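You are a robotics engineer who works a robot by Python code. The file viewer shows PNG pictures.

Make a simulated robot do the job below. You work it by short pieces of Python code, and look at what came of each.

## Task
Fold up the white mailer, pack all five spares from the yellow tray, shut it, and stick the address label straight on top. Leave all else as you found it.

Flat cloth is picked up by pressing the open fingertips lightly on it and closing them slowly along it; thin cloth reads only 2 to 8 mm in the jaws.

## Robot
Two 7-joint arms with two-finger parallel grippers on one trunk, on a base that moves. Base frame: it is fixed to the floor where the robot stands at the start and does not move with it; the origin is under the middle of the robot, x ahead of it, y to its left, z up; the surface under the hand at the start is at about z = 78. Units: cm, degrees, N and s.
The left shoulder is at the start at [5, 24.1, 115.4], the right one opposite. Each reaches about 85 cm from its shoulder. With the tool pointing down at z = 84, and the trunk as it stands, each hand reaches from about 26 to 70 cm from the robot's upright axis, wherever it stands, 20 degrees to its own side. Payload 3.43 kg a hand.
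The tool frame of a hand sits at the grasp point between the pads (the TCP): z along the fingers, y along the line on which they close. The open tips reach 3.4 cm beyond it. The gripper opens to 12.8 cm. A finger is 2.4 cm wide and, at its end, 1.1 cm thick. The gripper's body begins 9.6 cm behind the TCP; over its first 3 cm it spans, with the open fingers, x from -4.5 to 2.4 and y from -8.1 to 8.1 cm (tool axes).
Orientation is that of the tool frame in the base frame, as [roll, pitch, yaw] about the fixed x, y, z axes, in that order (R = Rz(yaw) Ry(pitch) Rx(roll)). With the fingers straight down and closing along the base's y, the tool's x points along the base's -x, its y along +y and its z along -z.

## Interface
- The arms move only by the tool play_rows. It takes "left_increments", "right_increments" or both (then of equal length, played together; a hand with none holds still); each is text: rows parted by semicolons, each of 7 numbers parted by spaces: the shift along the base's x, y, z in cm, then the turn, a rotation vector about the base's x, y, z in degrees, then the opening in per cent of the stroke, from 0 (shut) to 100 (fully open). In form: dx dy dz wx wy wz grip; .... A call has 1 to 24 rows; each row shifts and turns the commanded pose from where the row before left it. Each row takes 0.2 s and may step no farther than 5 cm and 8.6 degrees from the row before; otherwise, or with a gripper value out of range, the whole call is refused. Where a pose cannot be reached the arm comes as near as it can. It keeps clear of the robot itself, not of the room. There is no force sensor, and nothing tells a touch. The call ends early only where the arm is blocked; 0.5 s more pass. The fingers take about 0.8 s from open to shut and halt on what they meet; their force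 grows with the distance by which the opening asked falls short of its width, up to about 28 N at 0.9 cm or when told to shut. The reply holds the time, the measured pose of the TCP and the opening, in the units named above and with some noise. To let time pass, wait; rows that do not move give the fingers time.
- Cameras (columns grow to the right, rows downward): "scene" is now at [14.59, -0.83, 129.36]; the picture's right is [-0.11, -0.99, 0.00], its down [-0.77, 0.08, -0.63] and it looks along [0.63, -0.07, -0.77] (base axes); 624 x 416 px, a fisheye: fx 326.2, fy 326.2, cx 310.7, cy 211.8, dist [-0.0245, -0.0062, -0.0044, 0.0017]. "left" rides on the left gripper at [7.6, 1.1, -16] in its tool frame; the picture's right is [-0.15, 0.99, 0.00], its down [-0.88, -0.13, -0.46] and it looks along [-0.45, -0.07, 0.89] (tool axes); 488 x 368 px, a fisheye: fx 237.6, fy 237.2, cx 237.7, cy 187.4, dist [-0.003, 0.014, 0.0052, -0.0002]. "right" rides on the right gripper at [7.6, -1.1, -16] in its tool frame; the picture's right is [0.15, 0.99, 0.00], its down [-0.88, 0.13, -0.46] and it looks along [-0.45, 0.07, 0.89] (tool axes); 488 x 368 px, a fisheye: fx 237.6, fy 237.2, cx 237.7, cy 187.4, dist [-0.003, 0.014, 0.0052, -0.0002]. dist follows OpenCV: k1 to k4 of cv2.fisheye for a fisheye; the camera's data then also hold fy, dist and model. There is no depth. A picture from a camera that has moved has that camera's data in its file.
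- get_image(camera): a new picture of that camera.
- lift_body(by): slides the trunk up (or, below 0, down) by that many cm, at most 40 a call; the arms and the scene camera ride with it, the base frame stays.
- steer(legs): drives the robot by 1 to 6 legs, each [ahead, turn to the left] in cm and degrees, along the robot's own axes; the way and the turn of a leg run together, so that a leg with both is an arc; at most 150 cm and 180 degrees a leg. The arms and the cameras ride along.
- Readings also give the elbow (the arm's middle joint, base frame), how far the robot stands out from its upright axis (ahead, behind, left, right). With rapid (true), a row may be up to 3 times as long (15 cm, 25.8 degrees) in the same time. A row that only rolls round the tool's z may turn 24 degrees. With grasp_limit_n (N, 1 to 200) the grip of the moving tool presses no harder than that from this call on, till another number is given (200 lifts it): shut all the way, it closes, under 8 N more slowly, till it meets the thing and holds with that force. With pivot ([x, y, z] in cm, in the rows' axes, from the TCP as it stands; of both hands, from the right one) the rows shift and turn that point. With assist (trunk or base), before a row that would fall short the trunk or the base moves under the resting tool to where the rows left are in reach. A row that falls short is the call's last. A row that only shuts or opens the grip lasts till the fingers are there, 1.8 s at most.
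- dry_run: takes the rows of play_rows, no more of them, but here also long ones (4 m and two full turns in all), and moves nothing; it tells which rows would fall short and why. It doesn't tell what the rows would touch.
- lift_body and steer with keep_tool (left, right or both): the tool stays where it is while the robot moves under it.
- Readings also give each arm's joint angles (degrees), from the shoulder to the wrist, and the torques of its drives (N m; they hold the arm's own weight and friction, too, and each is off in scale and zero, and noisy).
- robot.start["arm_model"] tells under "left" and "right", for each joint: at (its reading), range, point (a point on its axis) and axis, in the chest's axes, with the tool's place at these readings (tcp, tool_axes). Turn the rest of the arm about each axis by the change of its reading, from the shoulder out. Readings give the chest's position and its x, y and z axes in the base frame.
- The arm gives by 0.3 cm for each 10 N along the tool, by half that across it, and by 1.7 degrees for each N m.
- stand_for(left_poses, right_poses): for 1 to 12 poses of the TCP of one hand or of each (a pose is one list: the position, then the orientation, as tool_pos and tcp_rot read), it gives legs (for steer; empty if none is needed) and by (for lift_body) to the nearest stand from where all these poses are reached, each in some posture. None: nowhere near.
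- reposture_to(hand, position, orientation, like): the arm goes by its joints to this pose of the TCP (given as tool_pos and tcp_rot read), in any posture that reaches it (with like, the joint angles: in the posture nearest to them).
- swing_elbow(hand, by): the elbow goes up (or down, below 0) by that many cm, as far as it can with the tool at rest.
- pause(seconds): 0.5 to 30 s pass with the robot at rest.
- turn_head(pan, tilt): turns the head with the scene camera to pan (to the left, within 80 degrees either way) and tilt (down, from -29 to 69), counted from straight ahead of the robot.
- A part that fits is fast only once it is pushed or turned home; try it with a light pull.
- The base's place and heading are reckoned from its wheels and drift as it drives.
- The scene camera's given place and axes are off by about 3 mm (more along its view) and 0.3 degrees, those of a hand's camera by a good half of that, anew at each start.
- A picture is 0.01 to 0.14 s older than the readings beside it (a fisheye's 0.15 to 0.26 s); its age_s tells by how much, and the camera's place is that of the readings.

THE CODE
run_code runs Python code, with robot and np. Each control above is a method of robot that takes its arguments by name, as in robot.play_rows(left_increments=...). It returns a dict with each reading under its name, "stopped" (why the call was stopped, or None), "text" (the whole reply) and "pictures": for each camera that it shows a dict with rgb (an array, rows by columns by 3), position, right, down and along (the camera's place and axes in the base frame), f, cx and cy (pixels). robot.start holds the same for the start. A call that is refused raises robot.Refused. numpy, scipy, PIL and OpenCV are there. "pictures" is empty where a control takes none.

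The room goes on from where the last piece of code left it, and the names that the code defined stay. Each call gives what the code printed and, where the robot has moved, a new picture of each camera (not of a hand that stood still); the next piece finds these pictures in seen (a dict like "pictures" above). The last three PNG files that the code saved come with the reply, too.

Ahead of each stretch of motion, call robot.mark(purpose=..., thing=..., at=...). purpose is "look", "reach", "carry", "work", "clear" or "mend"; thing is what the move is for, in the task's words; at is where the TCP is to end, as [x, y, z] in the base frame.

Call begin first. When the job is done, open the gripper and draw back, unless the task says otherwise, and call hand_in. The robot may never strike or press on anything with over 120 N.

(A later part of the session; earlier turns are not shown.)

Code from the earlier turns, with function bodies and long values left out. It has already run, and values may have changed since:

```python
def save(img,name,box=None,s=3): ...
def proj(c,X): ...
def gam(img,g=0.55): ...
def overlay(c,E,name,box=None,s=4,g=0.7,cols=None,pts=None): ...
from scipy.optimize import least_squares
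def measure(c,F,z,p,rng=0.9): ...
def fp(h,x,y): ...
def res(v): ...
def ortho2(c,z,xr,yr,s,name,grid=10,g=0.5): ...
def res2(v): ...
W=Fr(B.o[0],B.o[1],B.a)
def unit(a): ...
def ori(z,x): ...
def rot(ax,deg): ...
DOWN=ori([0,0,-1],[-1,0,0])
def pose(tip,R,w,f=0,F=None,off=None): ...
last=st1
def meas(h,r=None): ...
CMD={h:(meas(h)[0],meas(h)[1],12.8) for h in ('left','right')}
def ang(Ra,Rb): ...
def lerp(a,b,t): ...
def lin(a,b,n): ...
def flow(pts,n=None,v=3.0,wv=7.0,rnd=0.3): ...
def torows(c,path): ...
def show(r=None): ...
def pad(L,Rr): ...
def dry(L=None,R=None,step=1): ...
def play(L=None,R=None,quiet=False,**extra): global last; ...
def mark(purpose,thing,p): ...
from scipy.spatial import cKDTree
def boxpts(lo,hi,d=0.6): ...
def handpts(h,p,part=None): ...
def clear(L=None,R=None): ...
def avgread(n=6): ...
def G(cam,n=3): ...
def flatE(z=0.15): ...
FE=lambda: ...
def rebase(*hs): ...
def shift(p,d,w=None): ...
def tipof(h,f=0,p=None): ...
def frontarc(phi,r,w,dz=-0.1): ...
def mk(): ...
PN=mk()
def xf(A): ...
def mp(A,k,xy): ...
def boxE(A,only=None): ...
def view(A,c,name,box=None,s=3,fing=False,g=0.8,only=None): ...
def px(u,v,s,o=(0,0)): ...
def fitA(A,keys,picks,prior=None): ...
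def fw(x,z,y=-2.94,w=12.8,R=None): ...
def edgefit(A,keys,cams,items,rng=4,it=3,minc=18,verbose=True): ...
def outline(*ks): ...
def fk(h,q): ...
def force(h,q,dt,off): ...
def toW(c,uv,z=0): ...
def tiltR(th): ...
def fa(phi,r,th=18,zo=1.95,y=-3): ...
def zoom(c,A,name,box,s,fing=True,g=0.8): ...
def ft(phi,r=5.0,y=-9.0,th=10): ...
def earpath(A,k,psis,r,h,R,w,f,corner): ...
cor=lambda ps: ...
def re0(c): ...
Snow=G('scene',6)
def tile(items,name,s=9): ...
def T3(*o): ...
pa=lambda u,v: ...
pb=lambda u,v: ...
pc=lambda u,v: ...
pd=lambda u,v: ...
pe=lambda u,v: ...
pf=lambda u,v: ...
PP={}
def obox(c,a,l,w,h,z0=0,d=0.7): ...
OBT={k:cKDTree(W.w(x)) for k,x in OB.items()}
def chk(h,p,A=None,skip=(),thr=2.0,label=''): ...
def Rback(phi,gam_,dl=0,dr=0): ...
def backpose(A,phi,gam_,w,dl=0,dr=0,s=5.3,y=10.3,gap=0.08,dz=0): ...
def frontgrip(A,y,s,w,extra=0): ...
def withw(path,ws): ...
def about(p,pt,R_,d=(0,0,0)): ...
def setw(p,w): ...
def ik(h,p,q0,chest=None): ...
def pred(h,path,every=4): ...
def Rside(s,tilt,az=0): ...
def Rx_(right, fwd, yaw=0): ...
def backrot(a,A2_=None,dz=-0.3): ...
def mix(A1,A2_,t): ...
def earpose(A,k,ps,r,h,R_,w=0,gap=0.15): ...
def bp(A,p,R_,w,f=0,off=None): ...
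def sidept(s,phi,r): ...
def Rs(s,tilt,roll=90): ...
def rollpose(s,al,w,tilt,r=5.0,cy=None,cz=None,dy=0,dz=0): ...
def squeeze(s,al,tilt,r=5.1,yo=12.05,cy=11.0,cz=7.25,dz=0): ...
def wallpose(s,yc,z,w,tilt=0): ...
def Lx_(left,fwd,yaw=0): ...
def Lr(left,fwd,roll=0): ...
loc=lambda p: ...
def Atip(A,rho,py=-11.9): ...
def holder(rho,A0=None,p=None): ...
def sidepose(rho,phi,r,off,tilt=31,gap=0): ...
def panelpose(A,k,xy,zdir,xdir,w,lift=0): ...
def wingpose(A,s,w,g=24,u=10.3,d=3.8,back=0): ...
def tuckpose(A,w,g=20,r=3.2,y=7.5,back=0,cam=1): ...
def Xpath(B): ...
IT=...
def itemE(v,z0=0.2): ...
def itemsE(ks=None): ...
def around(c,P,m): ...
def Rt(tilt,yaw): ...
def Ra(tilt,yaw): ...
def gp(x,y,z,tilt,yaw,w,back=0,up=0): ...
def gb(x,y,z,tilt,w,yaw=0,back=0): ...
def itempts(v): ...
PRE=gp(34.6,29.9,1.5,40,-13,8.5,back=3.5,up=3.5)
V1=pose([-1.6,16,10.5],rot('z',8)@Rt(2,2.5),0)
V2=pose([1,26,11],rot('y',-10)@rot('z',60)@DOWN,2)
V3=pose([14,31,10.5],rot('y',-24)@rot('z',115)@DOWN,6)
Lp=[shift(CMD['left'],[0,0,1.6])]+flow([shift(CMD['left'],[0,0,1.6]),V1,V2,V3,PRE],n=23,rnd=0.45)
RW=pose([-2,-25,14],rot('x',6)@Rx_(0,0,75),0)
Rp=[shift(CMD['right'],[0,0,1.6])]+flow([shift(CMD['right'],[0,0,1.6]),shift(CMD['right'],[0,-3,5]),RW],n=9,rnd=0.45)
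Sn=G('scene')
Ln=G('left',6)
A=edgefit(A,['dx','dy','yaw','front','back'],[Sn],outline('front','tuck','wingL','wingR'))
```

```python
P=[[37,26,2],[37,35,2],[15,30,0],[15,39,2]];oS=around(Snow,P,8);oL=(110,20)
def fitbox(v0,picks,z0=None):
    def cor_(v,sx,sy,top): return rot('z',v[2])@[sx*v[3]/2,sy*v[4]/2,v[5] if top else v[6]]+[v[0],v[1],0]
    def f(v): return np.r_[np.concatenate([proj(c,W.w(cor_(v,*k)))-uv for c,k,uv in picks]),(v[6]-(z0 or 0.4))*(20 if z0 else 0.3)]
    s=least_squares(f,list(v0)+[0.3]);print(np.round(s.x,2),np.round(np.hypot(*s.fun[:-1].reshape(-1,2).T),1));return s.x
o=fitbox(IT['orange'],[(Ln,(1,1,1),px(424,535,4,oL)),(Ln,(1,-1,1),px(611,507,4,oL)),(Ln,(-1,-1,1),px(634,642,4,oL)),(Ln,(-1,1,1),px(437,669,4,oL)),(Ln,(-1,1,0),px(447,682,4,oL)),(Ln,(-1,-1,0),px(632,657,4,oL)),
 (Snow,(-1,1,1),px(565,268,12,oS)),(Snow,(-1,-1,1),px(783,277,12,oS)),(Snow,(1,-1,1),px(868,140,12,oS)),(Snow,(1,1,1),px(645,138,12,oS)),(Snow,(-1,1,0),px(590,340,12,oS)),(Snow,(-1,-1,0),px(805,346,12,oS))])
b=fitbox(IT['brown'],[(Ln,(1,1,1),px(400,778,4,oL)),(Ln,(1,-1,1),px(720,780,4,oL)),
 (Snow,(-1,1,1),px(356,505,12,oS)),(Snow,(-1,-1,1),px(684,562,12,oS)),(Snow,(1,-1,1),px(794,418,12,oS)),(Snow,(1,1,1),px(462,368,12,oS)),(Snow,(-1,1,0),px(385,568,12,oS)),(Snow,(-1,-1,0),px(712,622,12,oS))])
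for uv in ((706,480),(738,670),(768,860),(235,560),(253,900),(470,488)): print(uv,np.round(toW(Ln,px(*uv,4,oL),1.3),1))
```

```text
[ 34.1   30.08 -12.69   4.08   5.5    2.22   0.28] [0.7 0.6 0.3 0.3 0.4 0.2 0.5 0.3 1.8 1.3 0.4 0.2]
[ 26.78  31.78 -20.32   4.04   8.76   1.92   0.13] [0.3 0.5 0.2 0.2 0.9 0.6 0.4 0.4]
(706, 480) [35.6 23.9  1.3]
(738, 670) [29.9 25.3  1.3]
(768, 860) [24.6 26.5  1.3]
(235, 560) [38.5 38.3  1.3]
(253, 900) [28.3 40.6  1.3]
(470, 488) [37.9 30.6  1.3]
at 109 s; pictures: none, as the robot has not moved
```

```python
IT['orange']=list(o[:6]);IT['brown']=list(b[:6])
for k in IT: OBT[k]=cKDTree(itempts(IT[k]))
Rn=G('right');A=edgefit(dict(A,dx=-1.4,front=86),['dx','dy','yaw','front','back'],[Sn,Rn],outline('front','tuck','wingL','wingR'))
Tb=xf(A)['base']
def steps(P,h='left'):
    Q=[CMD[h]]+P;print(len(P),'rows; max step %.1f cm %.1f deg'%(max(np.linalg.norm(b[0]-a[0]) for a,b in zip(Q[:-1],Q[1:])),max(ang(a[1],b[1]) for a,b in zip(Q[:-1],Q[1:]))))
def carried(v,g,p):
    X=itempts(v);return (X-g[0])@g[1]@p[1].T+p[0]
def itemclear(X,A):
    T=xf(A);tr=cKDTree(X);d={k:tr.query(W.w(PP[k]@T[k][0].T+T[k][1]),distance_upper_bound=6)[0].min() for k in PN};k=min(d,key=d.get);return '%s %.1f'%(k,d[k])
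GO=gp(34.1+0.45,30.08-0.1,1.15,40,-12.7,7.3)
app=flow([CMD['left'],gp(34.55,29.98,1.15,40,-12.7,7.3,back=2.8),GO],n=5);app=withw(app,[7.3]*5)
wg=4.8;GOc=setw(GO,wg)
HOV=gb(2.6,-5.3,9.6,40,wg)
car=flow([GOc,gp(31.5,30.7,6.5,40,-12.7,wg),gp(13,31,10,40,-10,wg),gp(0.6,25,11,40,-3,wg),gb(1.8,6,11,40,wg),HOV],v=3.9,rnd=0.42)
for p in app[-2:]+car: chk('left',p,A,thr=3,label=str(np.round(tipof('left',0,p),1))+' item '+itemclear(carried(IT['orange'],GO,p),A))
steps(app+[GOc]+car);pred('left',app+car,6);r=dry(app+car)
```

```text
{'dx': -1.69, 'yaw': 2.67, 'dy': 2.0, 'dz': 0, 'front': 88.79, 'ry': 0, 'feL': 90, 'feR': 90, 'back': 85.87, 'rx': 0, 'lid': 0, 'beL': 90, 'beR': 90, 'outR': 90, 'spR': 90, 'inR': 90, 'outL': 90, 'spL': 90, 'inL': 90} 57 med res 0.27
[34.  30.1  1.8] item base inf f: tray 0.1 orange 0.9 table 1.0 brown 2.5 | b: 
[34.6 30.   1.1] item base inf f: tray 0.1 table 0.4 orange 0.9 brown 2.4 | b: 
[33.5 30.2  2.9] item base inf f: orange 0.1 tray 1.0 table 2.2 brown 2.8 | b: 
[31.5 30.6  5.8] item base inf f:  | b: 
[28.2 30.8  7.1] item base inf f:  | b: 
[24.5 30.8  7.8] item base inf f:  | b: 
[20.8 30.9  8.5] item base inf f:  | b: 
[17.1 30.9  9.2] item base inf f:  | b: 
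[13.6 30.4  9.8] item base inf f:  | b: 
[10.1 29.5 10.2] item base inf f:  | b: 
[ 6.7 28.  10.5] item base inf f:  | b: 
[ 3.7 26.2 10.8] item wingL 4.6 f:  | b: 
[ 1.6 23.7 10.9] item wingL 3.8 f:  | b: 
[ 0.5 20.6 11. ] item wingL 4.0 f:  | b: 
[ 0.2 17.  11. ] item spL 2.8 f: outL 3.0 spL 3.0 inL 3.0 | b: 
[ 0.1 13.3 11. ] item spL 2.8 f:  | b: 
[-0.   9.6 11. ] item spL 2.8 f: inL 2.9 spL 2.9 outL 3.0 | b: 
[ 0.1  5.9 10.7] item lid 4.7 f:  | b: 
[ 0.5  2.2 10.3] item lid 4.5 f:  | b: 
[ 1.  -1.5  9.9] item lid 4.2 f:  | b: 
[ 1.2 -3.2  9.6] item spR 3.3 f: spR 2.8 inR 2.8 | b: 
25 rows; max step 3.8 cm 1.8 deg
left 0 [  73   30  -73   48 -110   46    6] elbow [-13.6  41.2  29.9] 0.00
left 6 [  72   32  -75   53 -111   46    9] elbow [-14.3  42.3  29.6] 0.00
left 12 [  67   65  -76  119 -133   62   53] elbow [-26.6  54.8  32.2] 0.00
left 18 [  67   33  -81  133 -148  103   90] elbow [-15.5  42.7  27. ] 0.00
left 23 [  67    0  -85  105 -151  107   95] elbow [-11.7  25.4  25.7] 0.00
every row is in reach
at 109 s; pictures: scene
```

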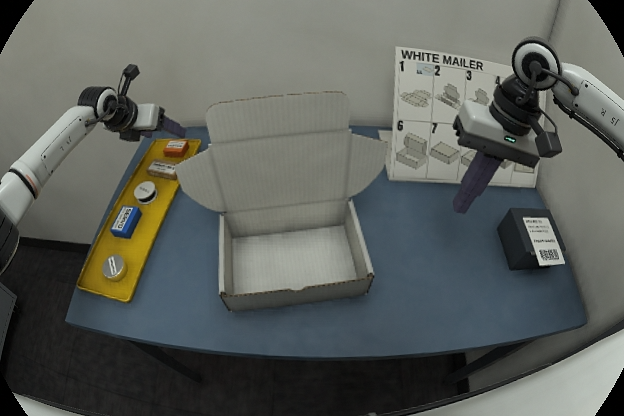

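```python
mark('reach','orange spare',GO)
play(app+[GOc]);gO=meas('left')
if 5.0<last['left_width']<5.8:
    mark('carry','orange spare',gb(4.7,-5.5,1.3,40,wg))
    play(car)
Sn=G('scene');Ln=G('left');Rn=G('right')
view(A,Ln,'l.png',None,2);view(A,Rn,'r.png',(300,50,488,320),4)
```

```text
left tip [34.36 29.71  1.27] err [-0.2  -0.29  0.12] [ 0.05 -0.11  0.35] w 5.52/4.80 q [  71   18  -70   26 -104   39   -9] tq [19.65  1.03  2.77  1.94  0.04 -0.59  0.01] elb [-12.05  34.97  28.03]
right tip [ -2.33 -25.13  14.03] err [-0.31 -0.13  0.03] [0.07 0.24 0.2 ] w 0.00/0.00 q [  96   64  -91  108  -82   89 -121] tq [10.37 -1.4   4.84 -0.68  0.19 -0.1   0.22] elb [-24.91 -47.6   39.24]
t 111.7 stopped None chest z 115.56
left tip [ 1.04 -3.29  9.88] err [-0.12 -0.12  0.23] [-0.07 -0.1   0.05] w 5.52/4.80 q [  85   -1  -98  105 -134   97  109] tq [12.11 -0.97  6.82  0.96 -0.78  0.32 -0.04] elb [-9.85 25.15 34.13]
right tip [ -2.32 -25.13  14.02] err [-0.3  -0.14  0.02] [0.07 0.24 0.2 ] w 0.00/0.00 q [  96   64  -91  108  -81   90 -120] tq [10.19 -1.36  4.92 -0.86  0.23 -0.14  0.15] elb [-24.93 -47.6   38.82]
t 116.0 stopped None chest z 115.04
at 116 s; pictures: scene, left, l.png, r.png
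```

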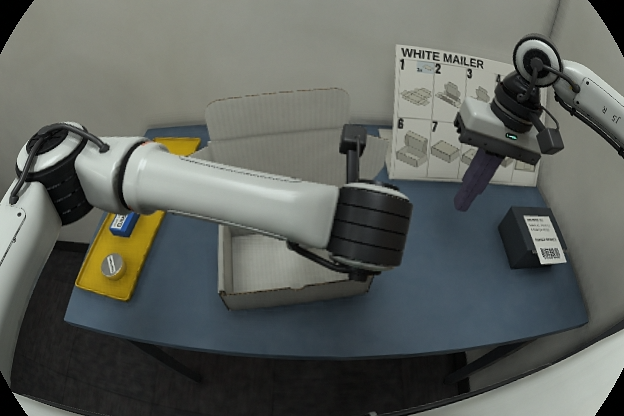

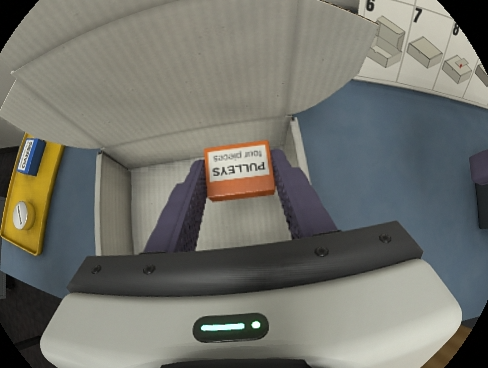

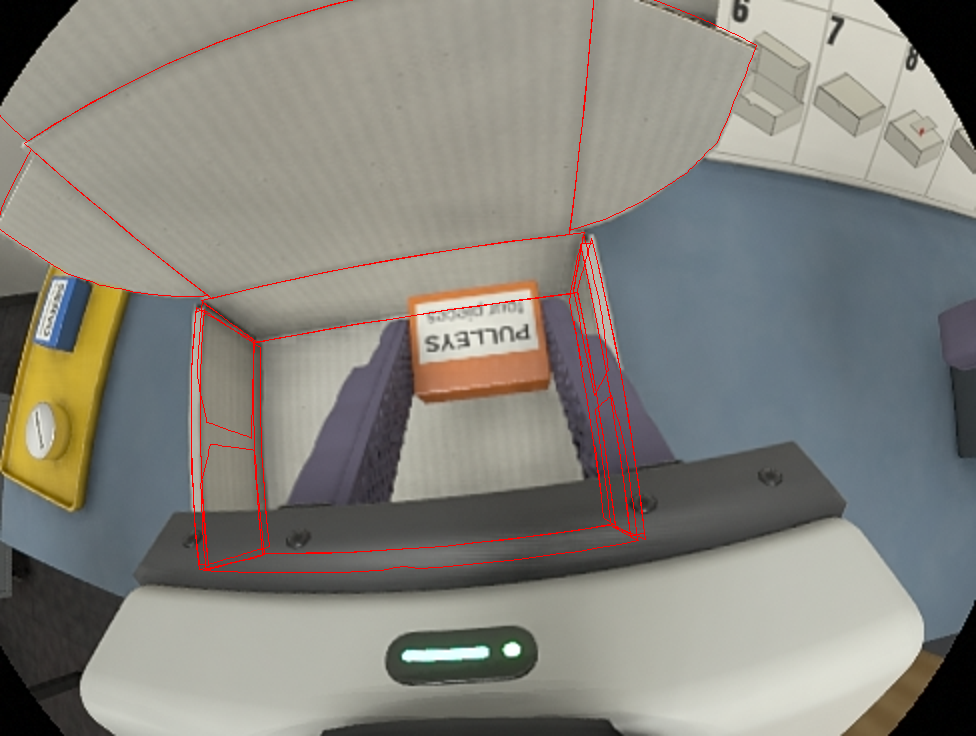

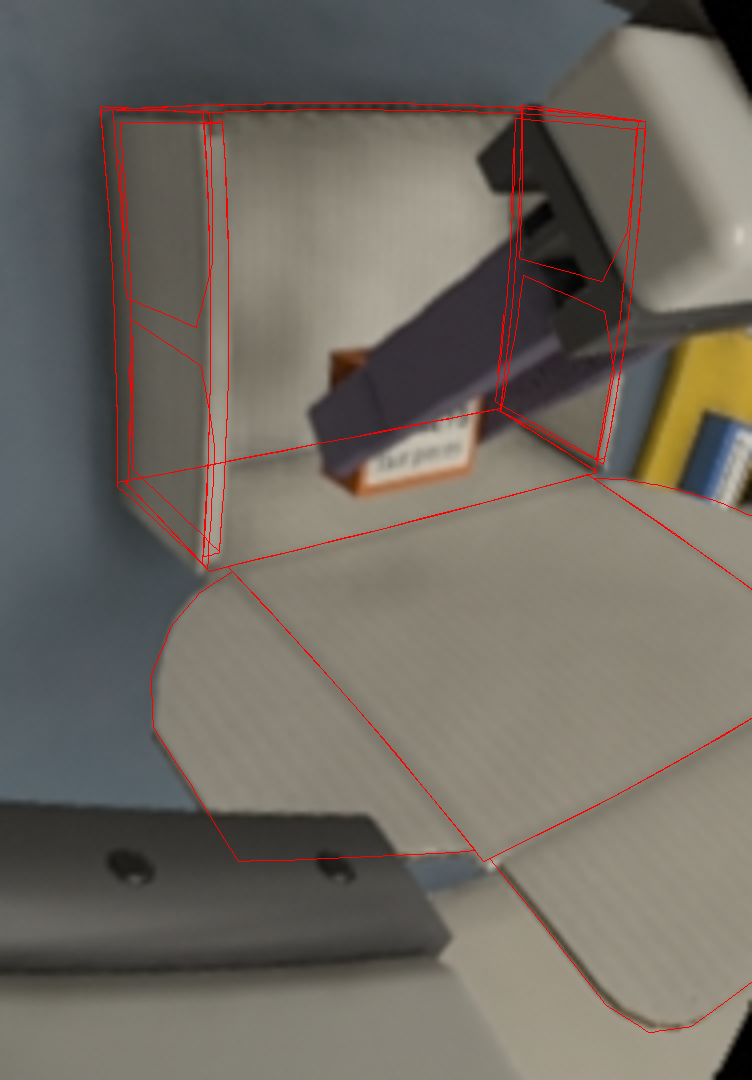

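```python
PLO=gb(5.1,-5.35,1.08,40,wg)
dn=flow([CMD['left'],gb(4.4,-5.35,4.5,40,wg),PLO],n=5)
rel=[setw(PLO,6.3)]
for tl in (22,26,30):
    r=robot.dry_run(left_increments=torows(CMD['left'],[gp(0,26,11,30,-5,8),gp(27.4,32.6,0.95,tl,-20.3,11)]));print(tl,r['text'][:160])
tb=27
PRE=gp(27.35,32.6,1.0,tb,-20.3,11.6,back=2.5,up=3.5)
ret=flow([rel[0],gb(3.6,-5.2,5.5,40,6.3),gb(1.8,-3,10.4,38,6.3),gb(1.2,8,10.8,34,7.5),gp(0.2,26,10.5,30,-8,10),gp(12,33,9,27,-17,11.6),PRE],v=4.2,rnd=0.42)
for p in dn+ret: chk('left',p,A,thr=2.5,label=str(np.round(tipof('left',0,p),1)))
steps(dn+rel+ret);pred('left',dn+ret,6);r=dry(dn+ret)
```

```text
22 every row is in reach
26 every row is in reach
30 every row is in reach
[ 1.6 -3.2  8.5] f: inR 2.3 spR 2.3 | b: 
[ 2.3 -3.2  6.4] f: inR 1.8 spR 1.8 outR 2.5 | b: 
[ 3.  -3.1  4.3] f: inR 1.7 spR 1.7 beR 2.1 outR 2.4 | b: 
[ 3.5 -3.1  2.1] f: base 1.3 table 1.3 inR 1.7 spR 1.7 back 2.0 beR 2.1 feR 2.2 outR 2.4 | b: spR 1.9 inR 1.9 outR 1.9 front 2.1 feR 2.1
[ 3.7 -3.1  1.1] f: table 0.4 base 0.4 inR 1.7 spR 1.7 back 1.7 beR 2.1 feR 2.1 outR 2.4 | b: inR 0.9 spR 0.9 outR 1.0 feR 1.1 front 1.4
[ 2.9 -3.1  3.3] f: inR 1.0 spR 1.0 beR 1.4 feR 1.7 outR 1.7 base 2.5 | b: 
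[ 1.6 -2.4  7.1] f: inR 2.2 spR 2.2 | b: 
[ 0.3 -0.4 10. ] f:  | b: 
[-0.2  3.4 10.6] f:  | b: 
[-0.6  7.5 10.7] f:  | b: 
[-0.7 11.6 10.8] f:  | b: 
[-0.5 15.7 10.7] f:  | b: 
[-0.2 19.7 10.6] f:  | b: 
[ 0.5 23.5 10.5] f:  | b: 
[ 2.3 26.6 10.2] f:  | b: 
[ 5.2 29.   9.9] f:  | b: 
[ 8.7 31.   9.4] f:  | b: 
[12.4 32.3  8.9] f:  | b: 
[16.3 32.9  8.3] f:  | b: 
[20.4 33.   7.7] f:  | b: 
[24.4 33.   7. ] f:  | b: 
[26.3 33.   6.7] f:  | b: 
23 rows; max step 4.1 cm 2.9 deg
left 0 [  84   -1 -100  104 -136   95  109] elbow [-9.8 25.2 33.5] 0.00
left 6 [  83    1 -101  104 -137   94  109] elbow [-9.8 25.9 32.9] 0.00
left 12 [  90   50  -97  134 -127   81   84] elbow [-19.3  50.1  36.5] 0.00
left 18 [ 90  55 -98  89 -99  56  19] elbow [-21.1  51.7  36.5] 0.00
left 21 [ 85  35 -94  52 -87  56  -4] elbow [-14.3  43.9  34.7] 0.00
every row is in reach
at 116 s; pictures: scene
```

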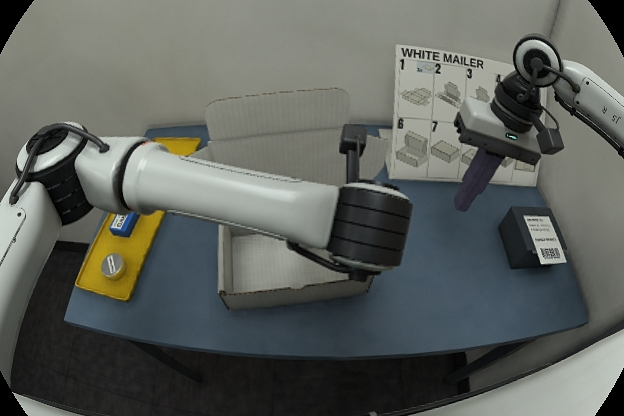

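```python
play(dn+rel,quiet=True);print(tipof('left'),last['left_width'],last['stopped'])
mark('reach','brown spare',PRE)
play(ret)
Sn=G('scene');Ln=G('left',6)
overlay(Ln,itemsE(['brown','spool']),'l.png',(130,70,350,260),5)
view(A,Sn,'s.png',(150,150,420,330),4)
```

```text
[ 3.58 -3.47  1.26] 6.27 None
left tip [25.96 32.84  6.77] err [-0.34 -0.16  0.03] [ 0.1  -0.25  0.07] w 11.60/11.60 q [ 84  36 -92  53 -89  56  -3] tq [18.74  0.98  5.39  0.7  -0.08 -0.41 -0.06] elb [-14.63  44.53  34.6 ]
right tip [ -2.33 -25.14  14.01] err [-0.31 -0.14  0.01] [0.07 0.24 0.2 ] w 0.00/0.00 q [  96   64  -91  108  -82   89 -121] tq [10.03 -1.95  5.05 -1.27  0.21 -0.12  0.18] elb [-24.89 -47.54  38.85]
t 121.8 stopped None chest z 115.38
at 122 s; pictures: scene, left, l.png, s.png
```

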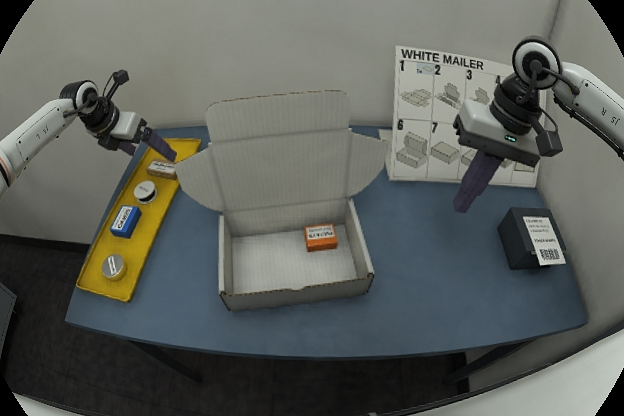

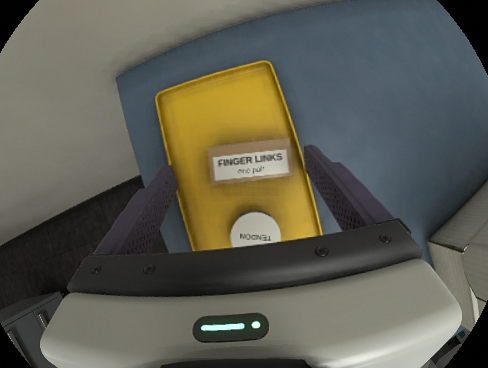

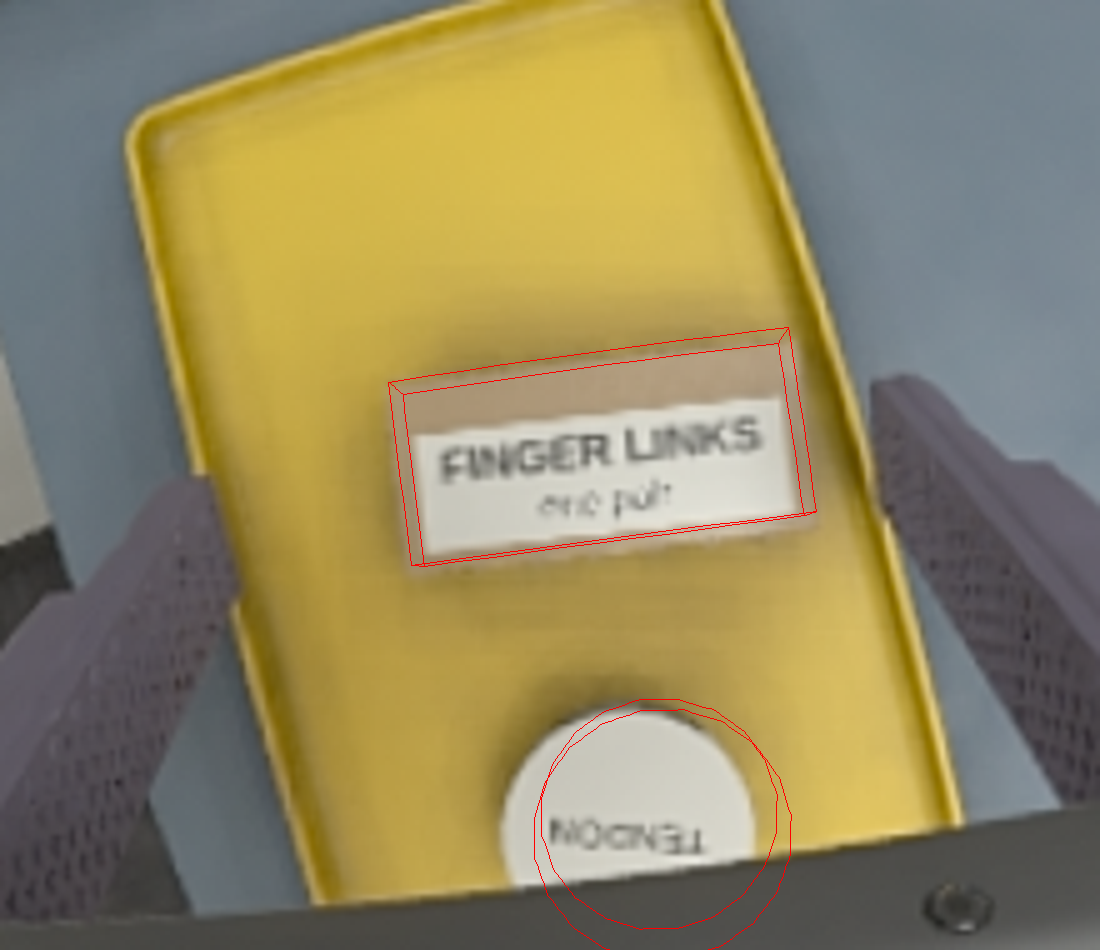

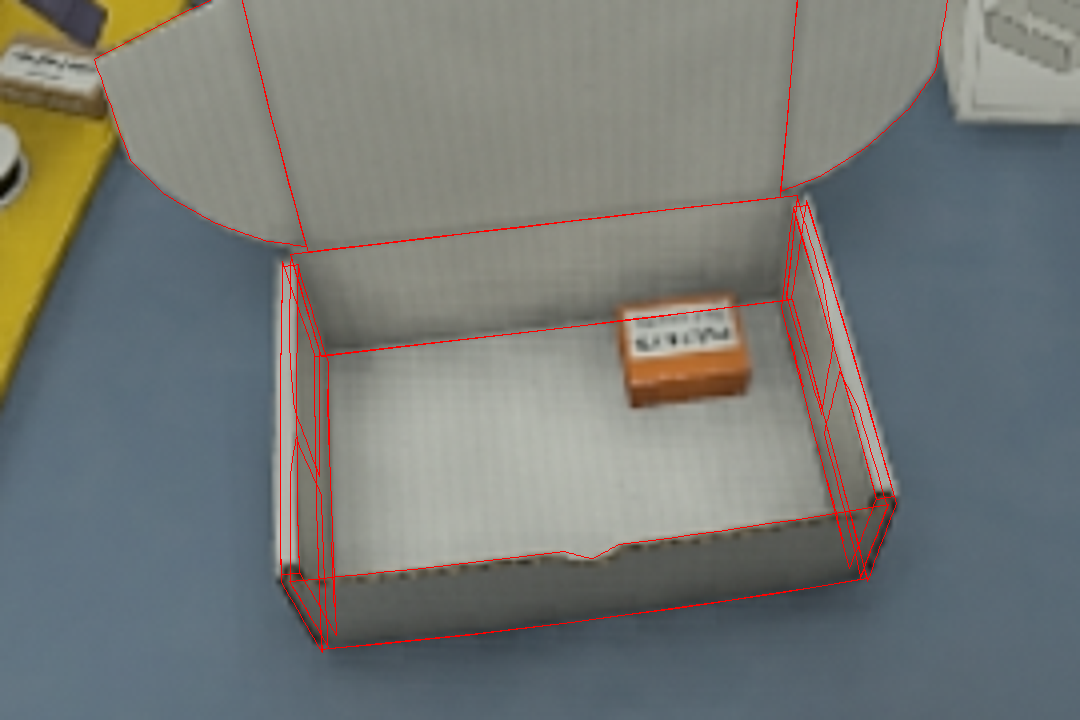

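```python
oL=(130,70)
for z in (0.8,1.0,1.2,1.4,1.6):
    a=np.array([toW(Ln,px(*uv,5,oL),z) for uv in ((715,0),(790,220),(860,440),(910,630),(955,820))]);s_=np.array([toW(Snow,px(*uv,12,oS),z) for uv in ((990,175),(850,470),(717,785))])
    print(z,np.round(np.polyval(np.polyfit(a[:,0],a[:,1],1),25.3),2),np.round(np.polyval(np.polyfit(s_[:,0],s_[:,1],1),25.3),2))
b=fitbox(IT['brown'],[(Ln,(1,1,1),px(389,391,5,oL)),(Ln,(1,-1,1),px(788,336,5,oL)),(Ln,(-1,-1,1),px(815,520,5,oL)),(Ln,(-1,1,1),px(412,570,5,oL)),
 (Snow,(-1,1,1),px(356,505,12,oS)),(Snow,(-1,-1,1),px(684,562,12,oS)),(Snow,(1,-1,1),px(794,418,12,oS)),(Snow,(1,1,1),px(462,368,12,oS)),(Snow,(-1,1,0),px(385,568,12,oS)),(Snow,(-1,-1,0),px(712,622,12,oS))])
# spool top: circle from the left camera, centre from the scene camera
for z in (1.8,2.0,2.2,2.5):
    Pq=np.array([toW(Ln,px(*uv,5,oL),z) for uv in ((502,830),(530,755),(580,715),(630,706),(690,722),(735,765),(755,830))])
    s_=least_squares(lambda v:np.hypot(Pq[:,0]-v[0],Pq[:,1]-v[1])-v[2],[19,35,2.7]);print(z,np.round(s_.x,2),np.round(toW(Snow,px(345,742,12,oS),z),2))
save(gam(Snow['rgb'].astype(float),0.8),'c.png',oS,12)
```

```text
0.8 26.31 25.99
1.0 26.36 25.86
1.2 26.41 25.72
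1.4 26.45 25.59
1.6 26.5 25.46
[ 26.66  31.83 -20.4    4.     8.72   1.95   0.19] [0.6 0.4 0.6 0.2 0.3 0.3 1.4 1.  0.5 0.7]
1.8 [19.12 35.15  2.74] [19.58 35.04  1.8 ]
2.0 [19.16 35.13  2.72] [19.38 34.91  2.  ]
2.2 [19.2  35.12  2.7 ] [19.17 34.78  2.2 ]
2.5 [19.26 35.09  2.66] [18.87 34.58  2.5 ]
at 122 s; pictures: c.png
```

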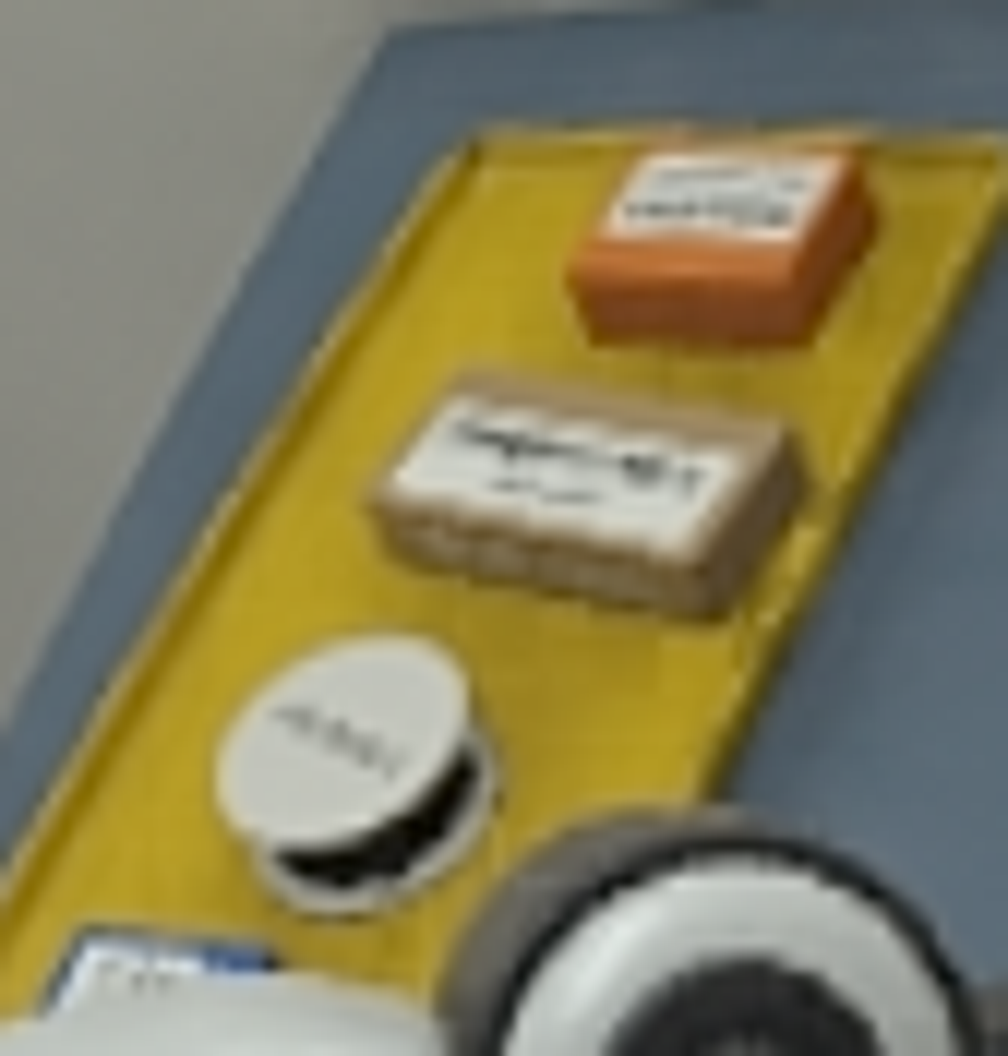

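```python
IT['brown']=list(b[:6]);IT['spool']=[19.2,35.0,5.4,2.2]
IT['orange']=list((Tb[0]@[4.75,-5.7,0]+Tb[1])[:2])+[2.7,4.08,5.5,2.25]
for k in IT: OBT[k]=cKDTree(itempts(IT[k]))
G1=gp(27.5,32.87,1.65,tb,-20.4,11.6);G2=gp(27.5,32.87,0.92,tb,-20.4,9.5);wg=8.05
app=flow([CMD['left'],gp(27.5,32.87,1.65,tb,-20.4,11.6,back=2),G1],n=4)+[setw(G1,9.5),lerp(setw(G1,9.5),G2,0.65),G2,setw(G2,wg)]
HOV=gb(3.4,3.9,9.8,tb,wg)
car=flow([app[-1],gp(25.5,33.2,6.0,tb,-20.4,wg),gp(11,33,9.8,tb,-14,wg),gp(0.4,26,11,tb,-4,wg),gb(1.6,11,11,tb,wg),HOV],v=4.0,rnd=0.42)
PLB=gb(5.15,3.85,0.9,tb,wg);dn=flow([HOV,gb(4.6,3.85,4.5,tb,wg),PLB],n=5)
vb=list(IT['brown']);vb[0]+=0.35;vb[1]+=0.94
for p in app[3:4]+car+dn: chk('left',p,A,thr=3,label=str(np.round(tipof('left',0,p),1))+' item '+itemclear(carried(vb,G2,p),A))
steps(app+car);r=dry(app+car+dn)
```

```text
[27.5 32.9  1.6] item base inf f: tray 0.1 brown 0.2 table 1.1 | b: 
[26.7 33.   2.9] item base inf f: brown 0.4 tray 1.2 table 2.3 | b: 
[24.8 33.2  5.9] item base inf f:  | b: 
[21.3 33.1  7.1] item base inf f:  | b: 
[17.6 33.1  8.1] item base inf f:  | b: 
[13.9 32.9  9. ] item base inf f:  | b: 
[10.4 32.   9.7] item base inf f:  | b: 
[ 7.1 30.4 10.2] item base inf f:  | b: 
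[ 4.  28.3 10.6] item wingL 4.8 f:  | b: 
[ 1.6 25.7 10.9] item wingL 4.0 f:  | b: 
[ 0.3 22.6 11. ] item wingL 4.3 f:  | b: 
[-0.2 18.9 11. ] item outL 3.0 f:  | b: 
[-0.4 15.1 11. ] item spL 3.0 f:  | b: 
[-0.  11.3 10.7] item spL 2.7 f:  | b: 
[ 1.   7.7 10.1] item inL 2.5 f: spL 2.3 inL 2.3 outL 2.5 beL 2.9 | b: 
[1.5 6.1 9.9] item lid 3.3 f: inL 2.9 spL 2.9 | b: 
[1.8 6.1 8.6] item lid 2.9 f: spL 2.2 inL 2.2 beL 2.7 outL 2.9 | b: 
[2.3 6.1 6.4] item back 2.3 f: inL 2.0 spL 2.0 beL 2.4 outL 2.6 back 2.9 lid 2.9 | b: 
[2.8 6.1 4.2] item back 1.6 f: inL 1.6 spL 1.6 beL 1.9 orange 2.2 back 2.2 outL 2.3 | b: 
[3.1 6.1 2. ] item back 1.1 f: base 1.4 table 1.4 inL 1.6 spL 1.6 orange 1.7 back 1.7 beL 1.9 outL 2.3 feL 2.8 | b: 
[3.3 6.1 1. ] item base 0.2 f: base 0.4 table 0.4 orange 1.4 back 1.5 spL 1.6 inL 1.6 beL 1.9 outL 2.3 feL 2.5 | b: 
23 rows; max step 3.9 cm 3.0 deg
every row is in reach
at 122 s; pictures: scene
```

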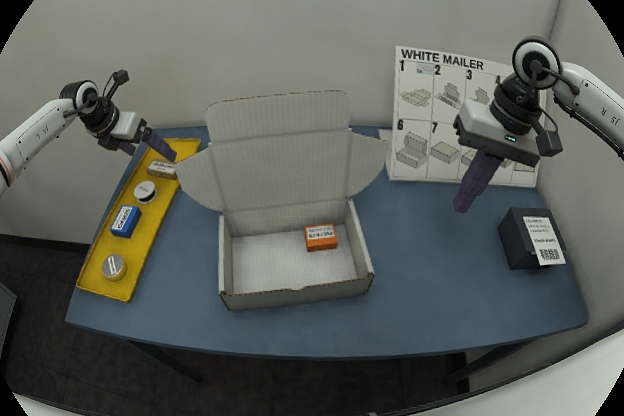

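```python
app=withw(app,[12.0]*4+[9.5,9.5,9.5,wg])
mark('reach','brown spare',G2)
play(app);gB=meas('left')
Ln=G('left');overlay(Ln,itemE(vb),'l.png',(110,70,370,260),4)
```

```text
left tip [27.36 32.65  1.06] err [-0.14 -0.23  0.14] [0.2  0.03 0.07] w 8.78/8.05 q [ 78  30 -91  42 -87  51 -10] tq [18.82  1.33  4.51  0.75  0.02 -0.36  0.06] elb [-13.27  40.83  31.78]
right tip [ -2.33 -25.15  14.01] err [-0.32 -0.15  0.01] [0.07 0.24 0.2 ] w 0.00/0.00 q [  96   64  -91  108  -82   89 -121] tq [10.21 -2.12  4.81 -1.42  0.2  -0.09  0.25] elb [-24.89 -47.54  38.85]
t 124.8 stopped None chest z 115.38
at 125 s; pictures: scene, left, l.png
```

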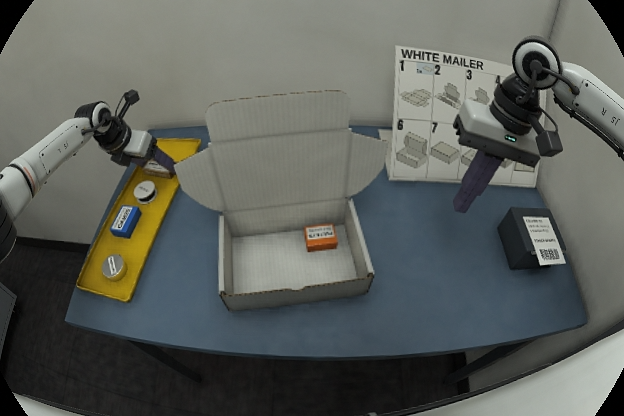

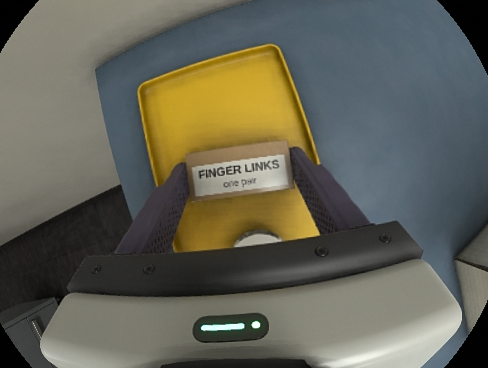

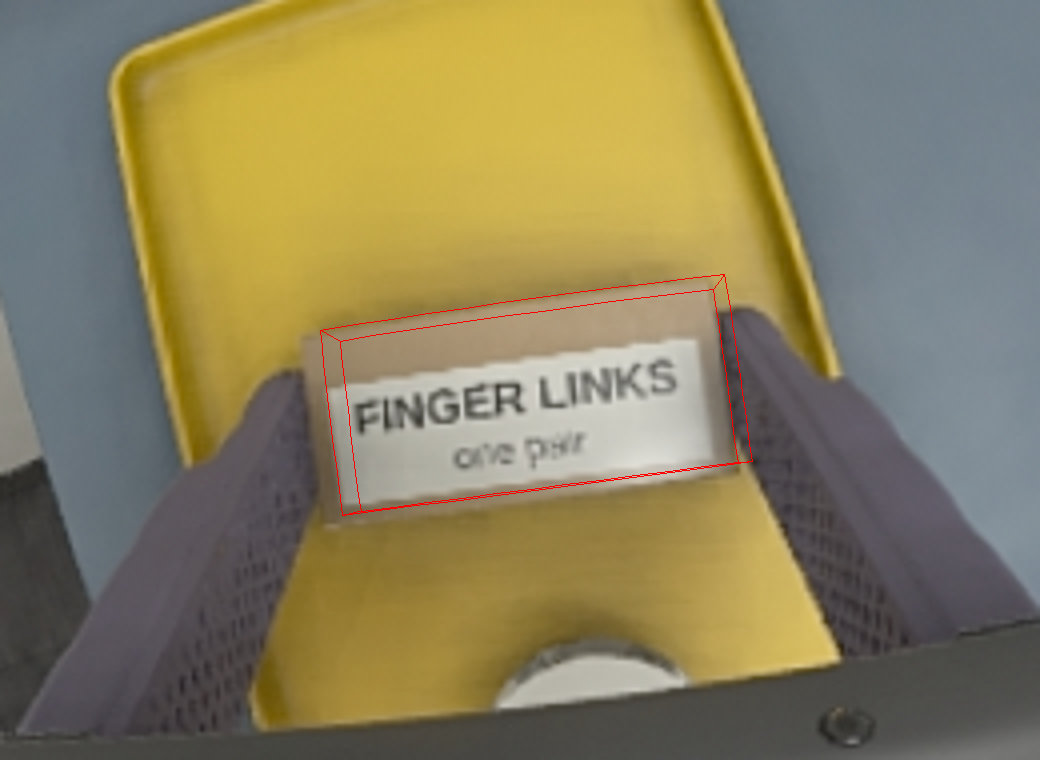

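```python
IT['spool']=[19.15,34.85,5.4,2.2];OBT['spool']=cKDTree(itempts(IT['spool']))
ts=14;rel=[setw(PLB,9.5)]
PRE=gp(19.65,34.95,0.65,ts,-6,8.0,back=2,up=4)
ret=flow([rel[0],gb(3.9,3.85,5.5,tb,9.5),gb(2.2,5.2,10.3,25,9.5),gb(1.0,12,10.8,22,9.2),gp(-0.3,26,10.5,18,-3,8.5),gp(9,34,9,15,-6,8),PRE],v=4.2,rnd=0.42)
for p in ret: chk('left',p,A,thr=3,label=str(np.round(tipof('left',0,p),1)))
r=dry(car+dn+ret+[gp(19.65,34.95,0.65,ts,-6,8.0)])
```

```text
[2.7 6.1 3.1] f: inL 0.9 spL 0.9 orange 1.0 beL 1.2 outL 1.6 back 2.2 feL 2.4 base 2.5 table 2.5 | b: 
[1.5 6.4 6.9] f: inL 1.0 spL 1.0 beL 1.3 outL 1.7 | b: 
[ 0.3  7.8 10. ] f: spL 2.2 inL 2.2 outL 2.2 beL 3.0 | b: 
[-0.7 11.4 10.7] f:  | b: 
[-1.1 15.3 10.8] f:  | b: 
[-0.8 19.3 10.7] f: outL 3.0 spL 3.0 | b: 
[-0.3 23.1 10.6] f:  | b: 
[ 1.1 26.5 10.3] f:  | b: 
[ 3.6 29.3  9.9] f:  | b: 
[ 6.6 31.9  9.4] f:  | b: 
[ 9.9 33.6  8.8] f:  | b: 
[13.6 34.4  7.9] f:  | b: 
[17.4 34.8  7. ] f:  | b: 
[19.2 35.   6.6] f:  | b: 
every row is in reach
at 125 s; pictures: scene
```

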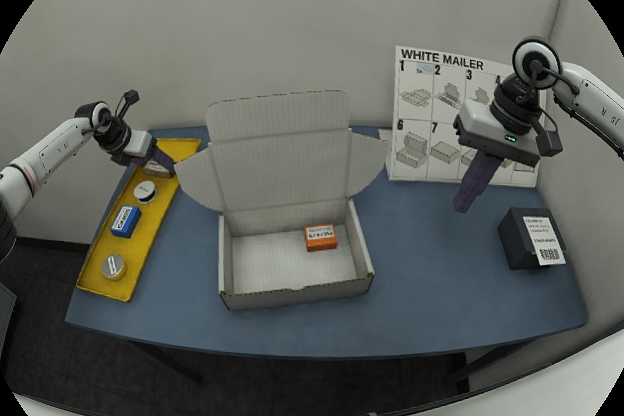

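```python
PLB=gb(5.15,3.85,0.98,tb,wg);rel=[setw(PLB,9.5)]
car=flow([CMD['left'],gp(25.5,33.2,6.0,tb,-20.4,wg),gp(11,33,9.8,tb,-14,wg),gp(0.4,26,11,tb,-4,wg),gb(1.6,11,11.2,tb,wg),gb(3.2,3.85,10.4,tb,wg),gb(4.7,3.85,4.2,tb,wg),PLB],n=21,rnd=0.42)
ret=flow([rel[0],gb(3.9,3.8,5.5,tb,9.5),gb(2.3,4.1,10.5,25,9.5),gb(1.0,12,11,22,9.2),gp(-0.3,26,10.5,18,-3,8.5),gp(9,34,9,15,-6,8),PRE],v=4.1,rnd=0.42)
for p in car[13:]: chk('left',p,A,thr=1.6,label=str(np.round(tipof('left',0,p),1))+' item '+itemclear(carried(vb,G2,p),A))
mark('carry','brown spare',PLB)
play(car+rel,quiet=True);print(tipof('left'),last['left_width'],last['stopped'])
mark('reach','spool spare',PRE)
play(ret)
Sn=G('scene');Ln=G('left',6)
overlay(Ln,itemsE(['blue','spool']),'l.png',(130,70,350,260),5)
view(A,Sn,'s.png',(150,150,420,330),4)
```

```text
[-0.3 16.5 11.2] item spL 3.2 f:  | b: 
[-0.4 13.4 11.2] item spL 3.1 f:  | b: 
[ 0.1 10.3 10.9] item spL 2.9 f:  | b: 
[ 1.   7.4 10.5] item spL 2.9 f:  | b: 
[1.8 6.1 8.6] item lid 3.0 f:  | b: 
[2.5 6.  5.6] item back 2.0 f:  | b: 
[3.1 6.1 2.4] item back 1.2 f: inL 1.6 spL 1.6 | b: 
[3.3 6.1 1. ] item base 0.3 f: base 0.5 table 0.5 orange 1.5 back 1.5 inL 1.6 spL 1.6 | b: 
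[3.22 5.99 1.15] 9.48 None
left tip [18.91 34.74  6.73] err [-0.26 -0.26  0.14] [ 0.1  -0.01 -0.09] w 8.09/8.00 q [ 88  40 -94  64 -93  71  19] tq [17.52  0.42  6.33 -0.19 -0.15 -0.22  0.  ] elb [-15.44  45.91  36.27]
right tip [ -2.33 -25.14  14.01] err [-0.31 -0.14  0.01] [0.07 0.24 0.2 ] w 0.00/0.00 q [  96   64  -91  108  -81   90 -121] tq [10.2  -2.41  4.61 -1.16  0.2  -0.08  0.16] elb [-25.04 -47.7   38.91]
t 133.3 stopped None chest z 115.09
at 133 s; pictures: scene, left, l.png, s.png
```

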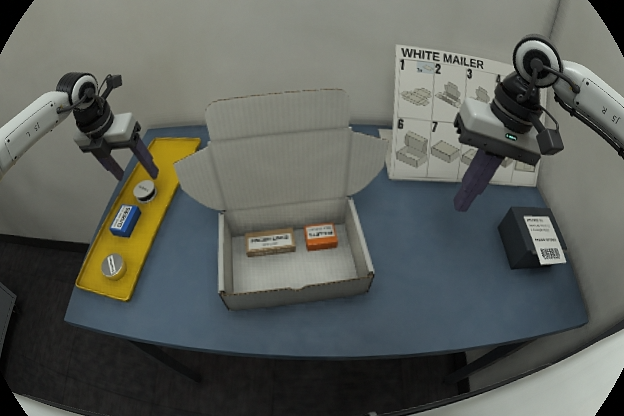

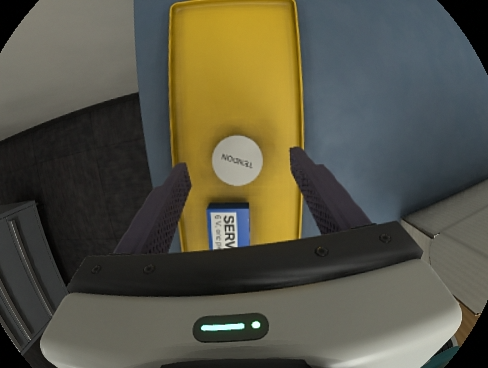

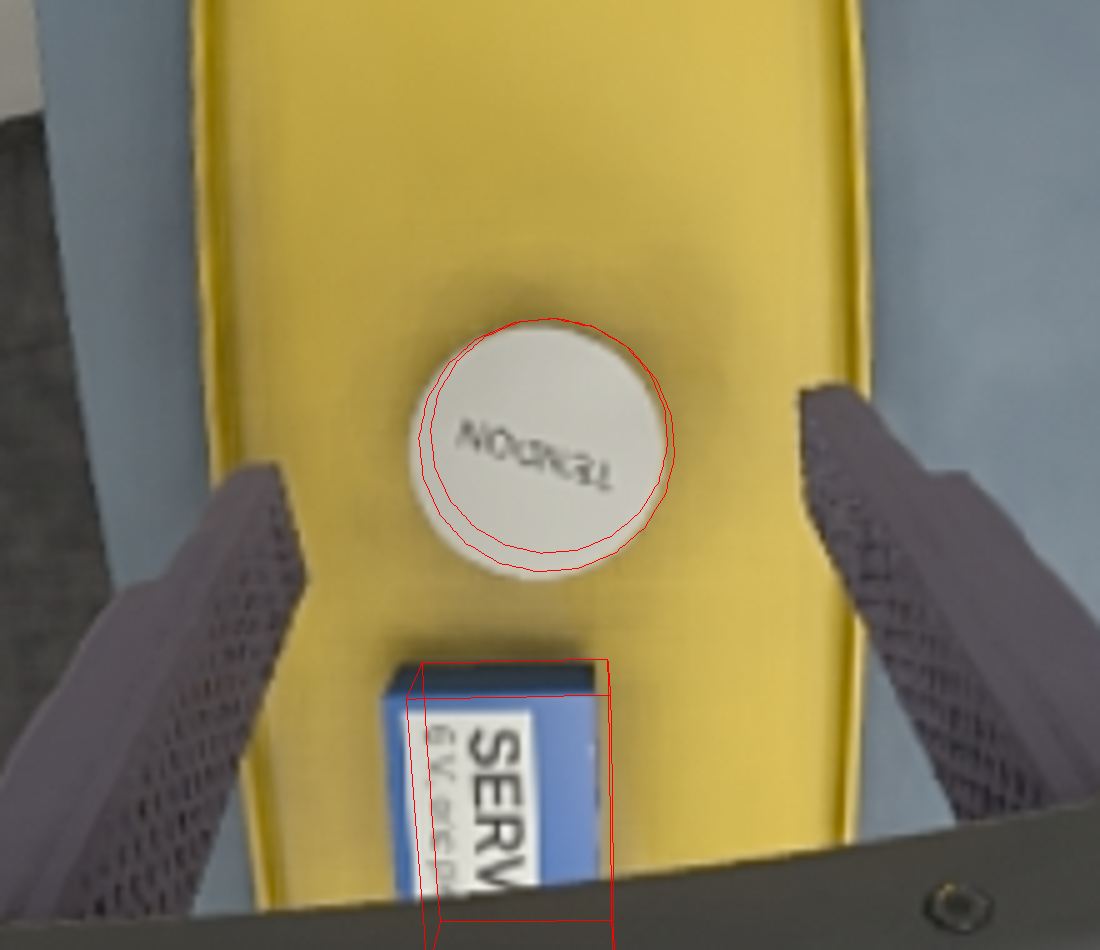

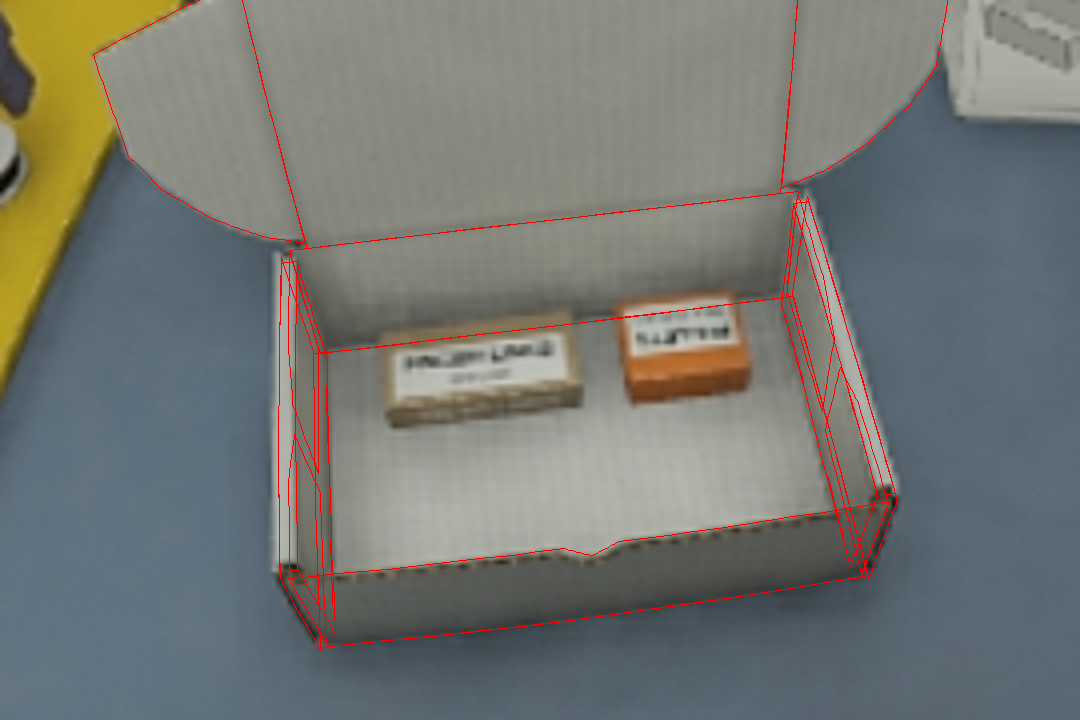

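```python
IT['brown']=list((Tb[0]@[4.7,3.75,0]+Tb[1])[:2])+[2.7,4.0,8.75,2.05];OBT['brown']=cKDTree(itempts(IT['brown']))
IT['spool']=[19.05,34.8,5.4,2.2];IT['blue']=[10.8,37.75,-12.5,7,4.45,2.9]
wg=4.75;GS=gp(19.6,35.03,0.62,ts,-6,7.6)
app=flow([CMD['left'],gp(19.6,35.03,0.62,ts,-6,7.6,back=2.2),GS],n=4)+[setw(GS,wg)]
PLS=gb(-2.0,-5.35,0.68,ts,wg)
car=flow([app[-1],gp(18.6,35,6.0,ts,-6,wg),gp(7,33,9.5,ts,-4,wg),gp(-2.3,25,10.6,ts,0,wg),gb(-2.2,10,10.8,ts,wg),gb(-2.4,-4.6,9.6,ts,wg),gb(-2.2,-5.35,3.8,ts,wg),PLS],n=21,rnd=0.42)
OBT.pop('spool')
for p in car: chk('left',p,A,thr=2.5,label=str(np.round(tipof('left',0,p),1))+' item '+itemclear(carried(IT['spool'],GS,p),A))
steps(app+car);r=dry(app+car);clear(car[-8:],None)
mark('reach','spool spare',GS)
play(app);gS=meas('left')
Ln=G('left');save(Ln['rgb'],'l.png',(110,70,370,260),4)
```

```text
[19.3 35.   2.4] item base inf f: tray 1.0 table 2.1 | b: 
[18.3 34.9  5.4] item base inf f:  | b: 
[15.7 34.5  6.9] item base inf f:  | b: 
[12.5 34.   7.8] item base inf f:  | b: 
[ 9.4 33.2  8.7] item base inf f:  | b: 
[ 6.5 32.   9.4] item base inf f:  | b: 
[ 3.8 30.3  9.9] item base inf f:  | b: 
[ 1.3 28.1 10.2] item base inf f:  | b: 
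[-0.8 25.7 10.4] item base inf f:  | b: 
[-2.3 22.9 10.6] item base inf f:  | b: 
[-3.1 19.8 10.7] item spL 4.3 f:  | b: 
[-3.6 16.5 10.8] item outL 3.0 f:  | b: 
[-4.  13.2 10.7] item outL 3.0 f:  | b: 
[-4.2  9.9 10.6] item spL 3.0 f:  | b: 
[-4.2  6.6 10.4] item front 3.5 f:  | b: 
[-4.1  3.2 10.1] item front 3.3 f:  | b: 
[-4.  -0.1  9.9] item front 3.0 f:  | b: 
[-3.8 -2.5  8.6] item front 2.4 f:  | b: 
[-3.7 -3.2  5.6] item front 2.2 f: spR 2.1 inR 2.1 | b: 
[-3.5 -3.4  2.2] item base 1.8 f: inR 1.7 spR 1.7 base 1.9 table 1.9 feR 2.1 outR 2.4 | b: 
[-3.4 -3.4  0.7] item base 0.3 f: base 0.4 table 0.4 inR 1.7 spR 1.7 feR 2.1 outR 2.4 | b: 
26 rows; max step 3.4 cm 1.1 deg
every row is in reach
hand-hand [22.2 18.9 15.6 12.4 10.1 10.1 11.2 11.1] body over table L 11.9 R 25.7
left tip [19.41 34.87  0.93] err [-0.2  -0.17  0.31] [ 0.28 -0.13  0.05] w 5.30/4.75 q [ 82  37 -95  60 -95  64  18] tq [16.46 -0.06  6.08  0.17  0.   -0.04 -0.14] elb [-15.05  44.85  33.01]
right tip [ -2.33 -25.15  14.01] err [-0.32 -0.15  0.01] [0.07 0.24 0.2 ] w 0.00/0.00 q [  96   64  -91  108  -81   90 -121] tq [10.39 -2.17  4.82 -1.23  0.15 -0.05  0.17] elb [-25.04 -47.7   38.91]
t 135.6 stopped None chest z 115.09
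at 136 s; pictures: scene, left, l.png
```

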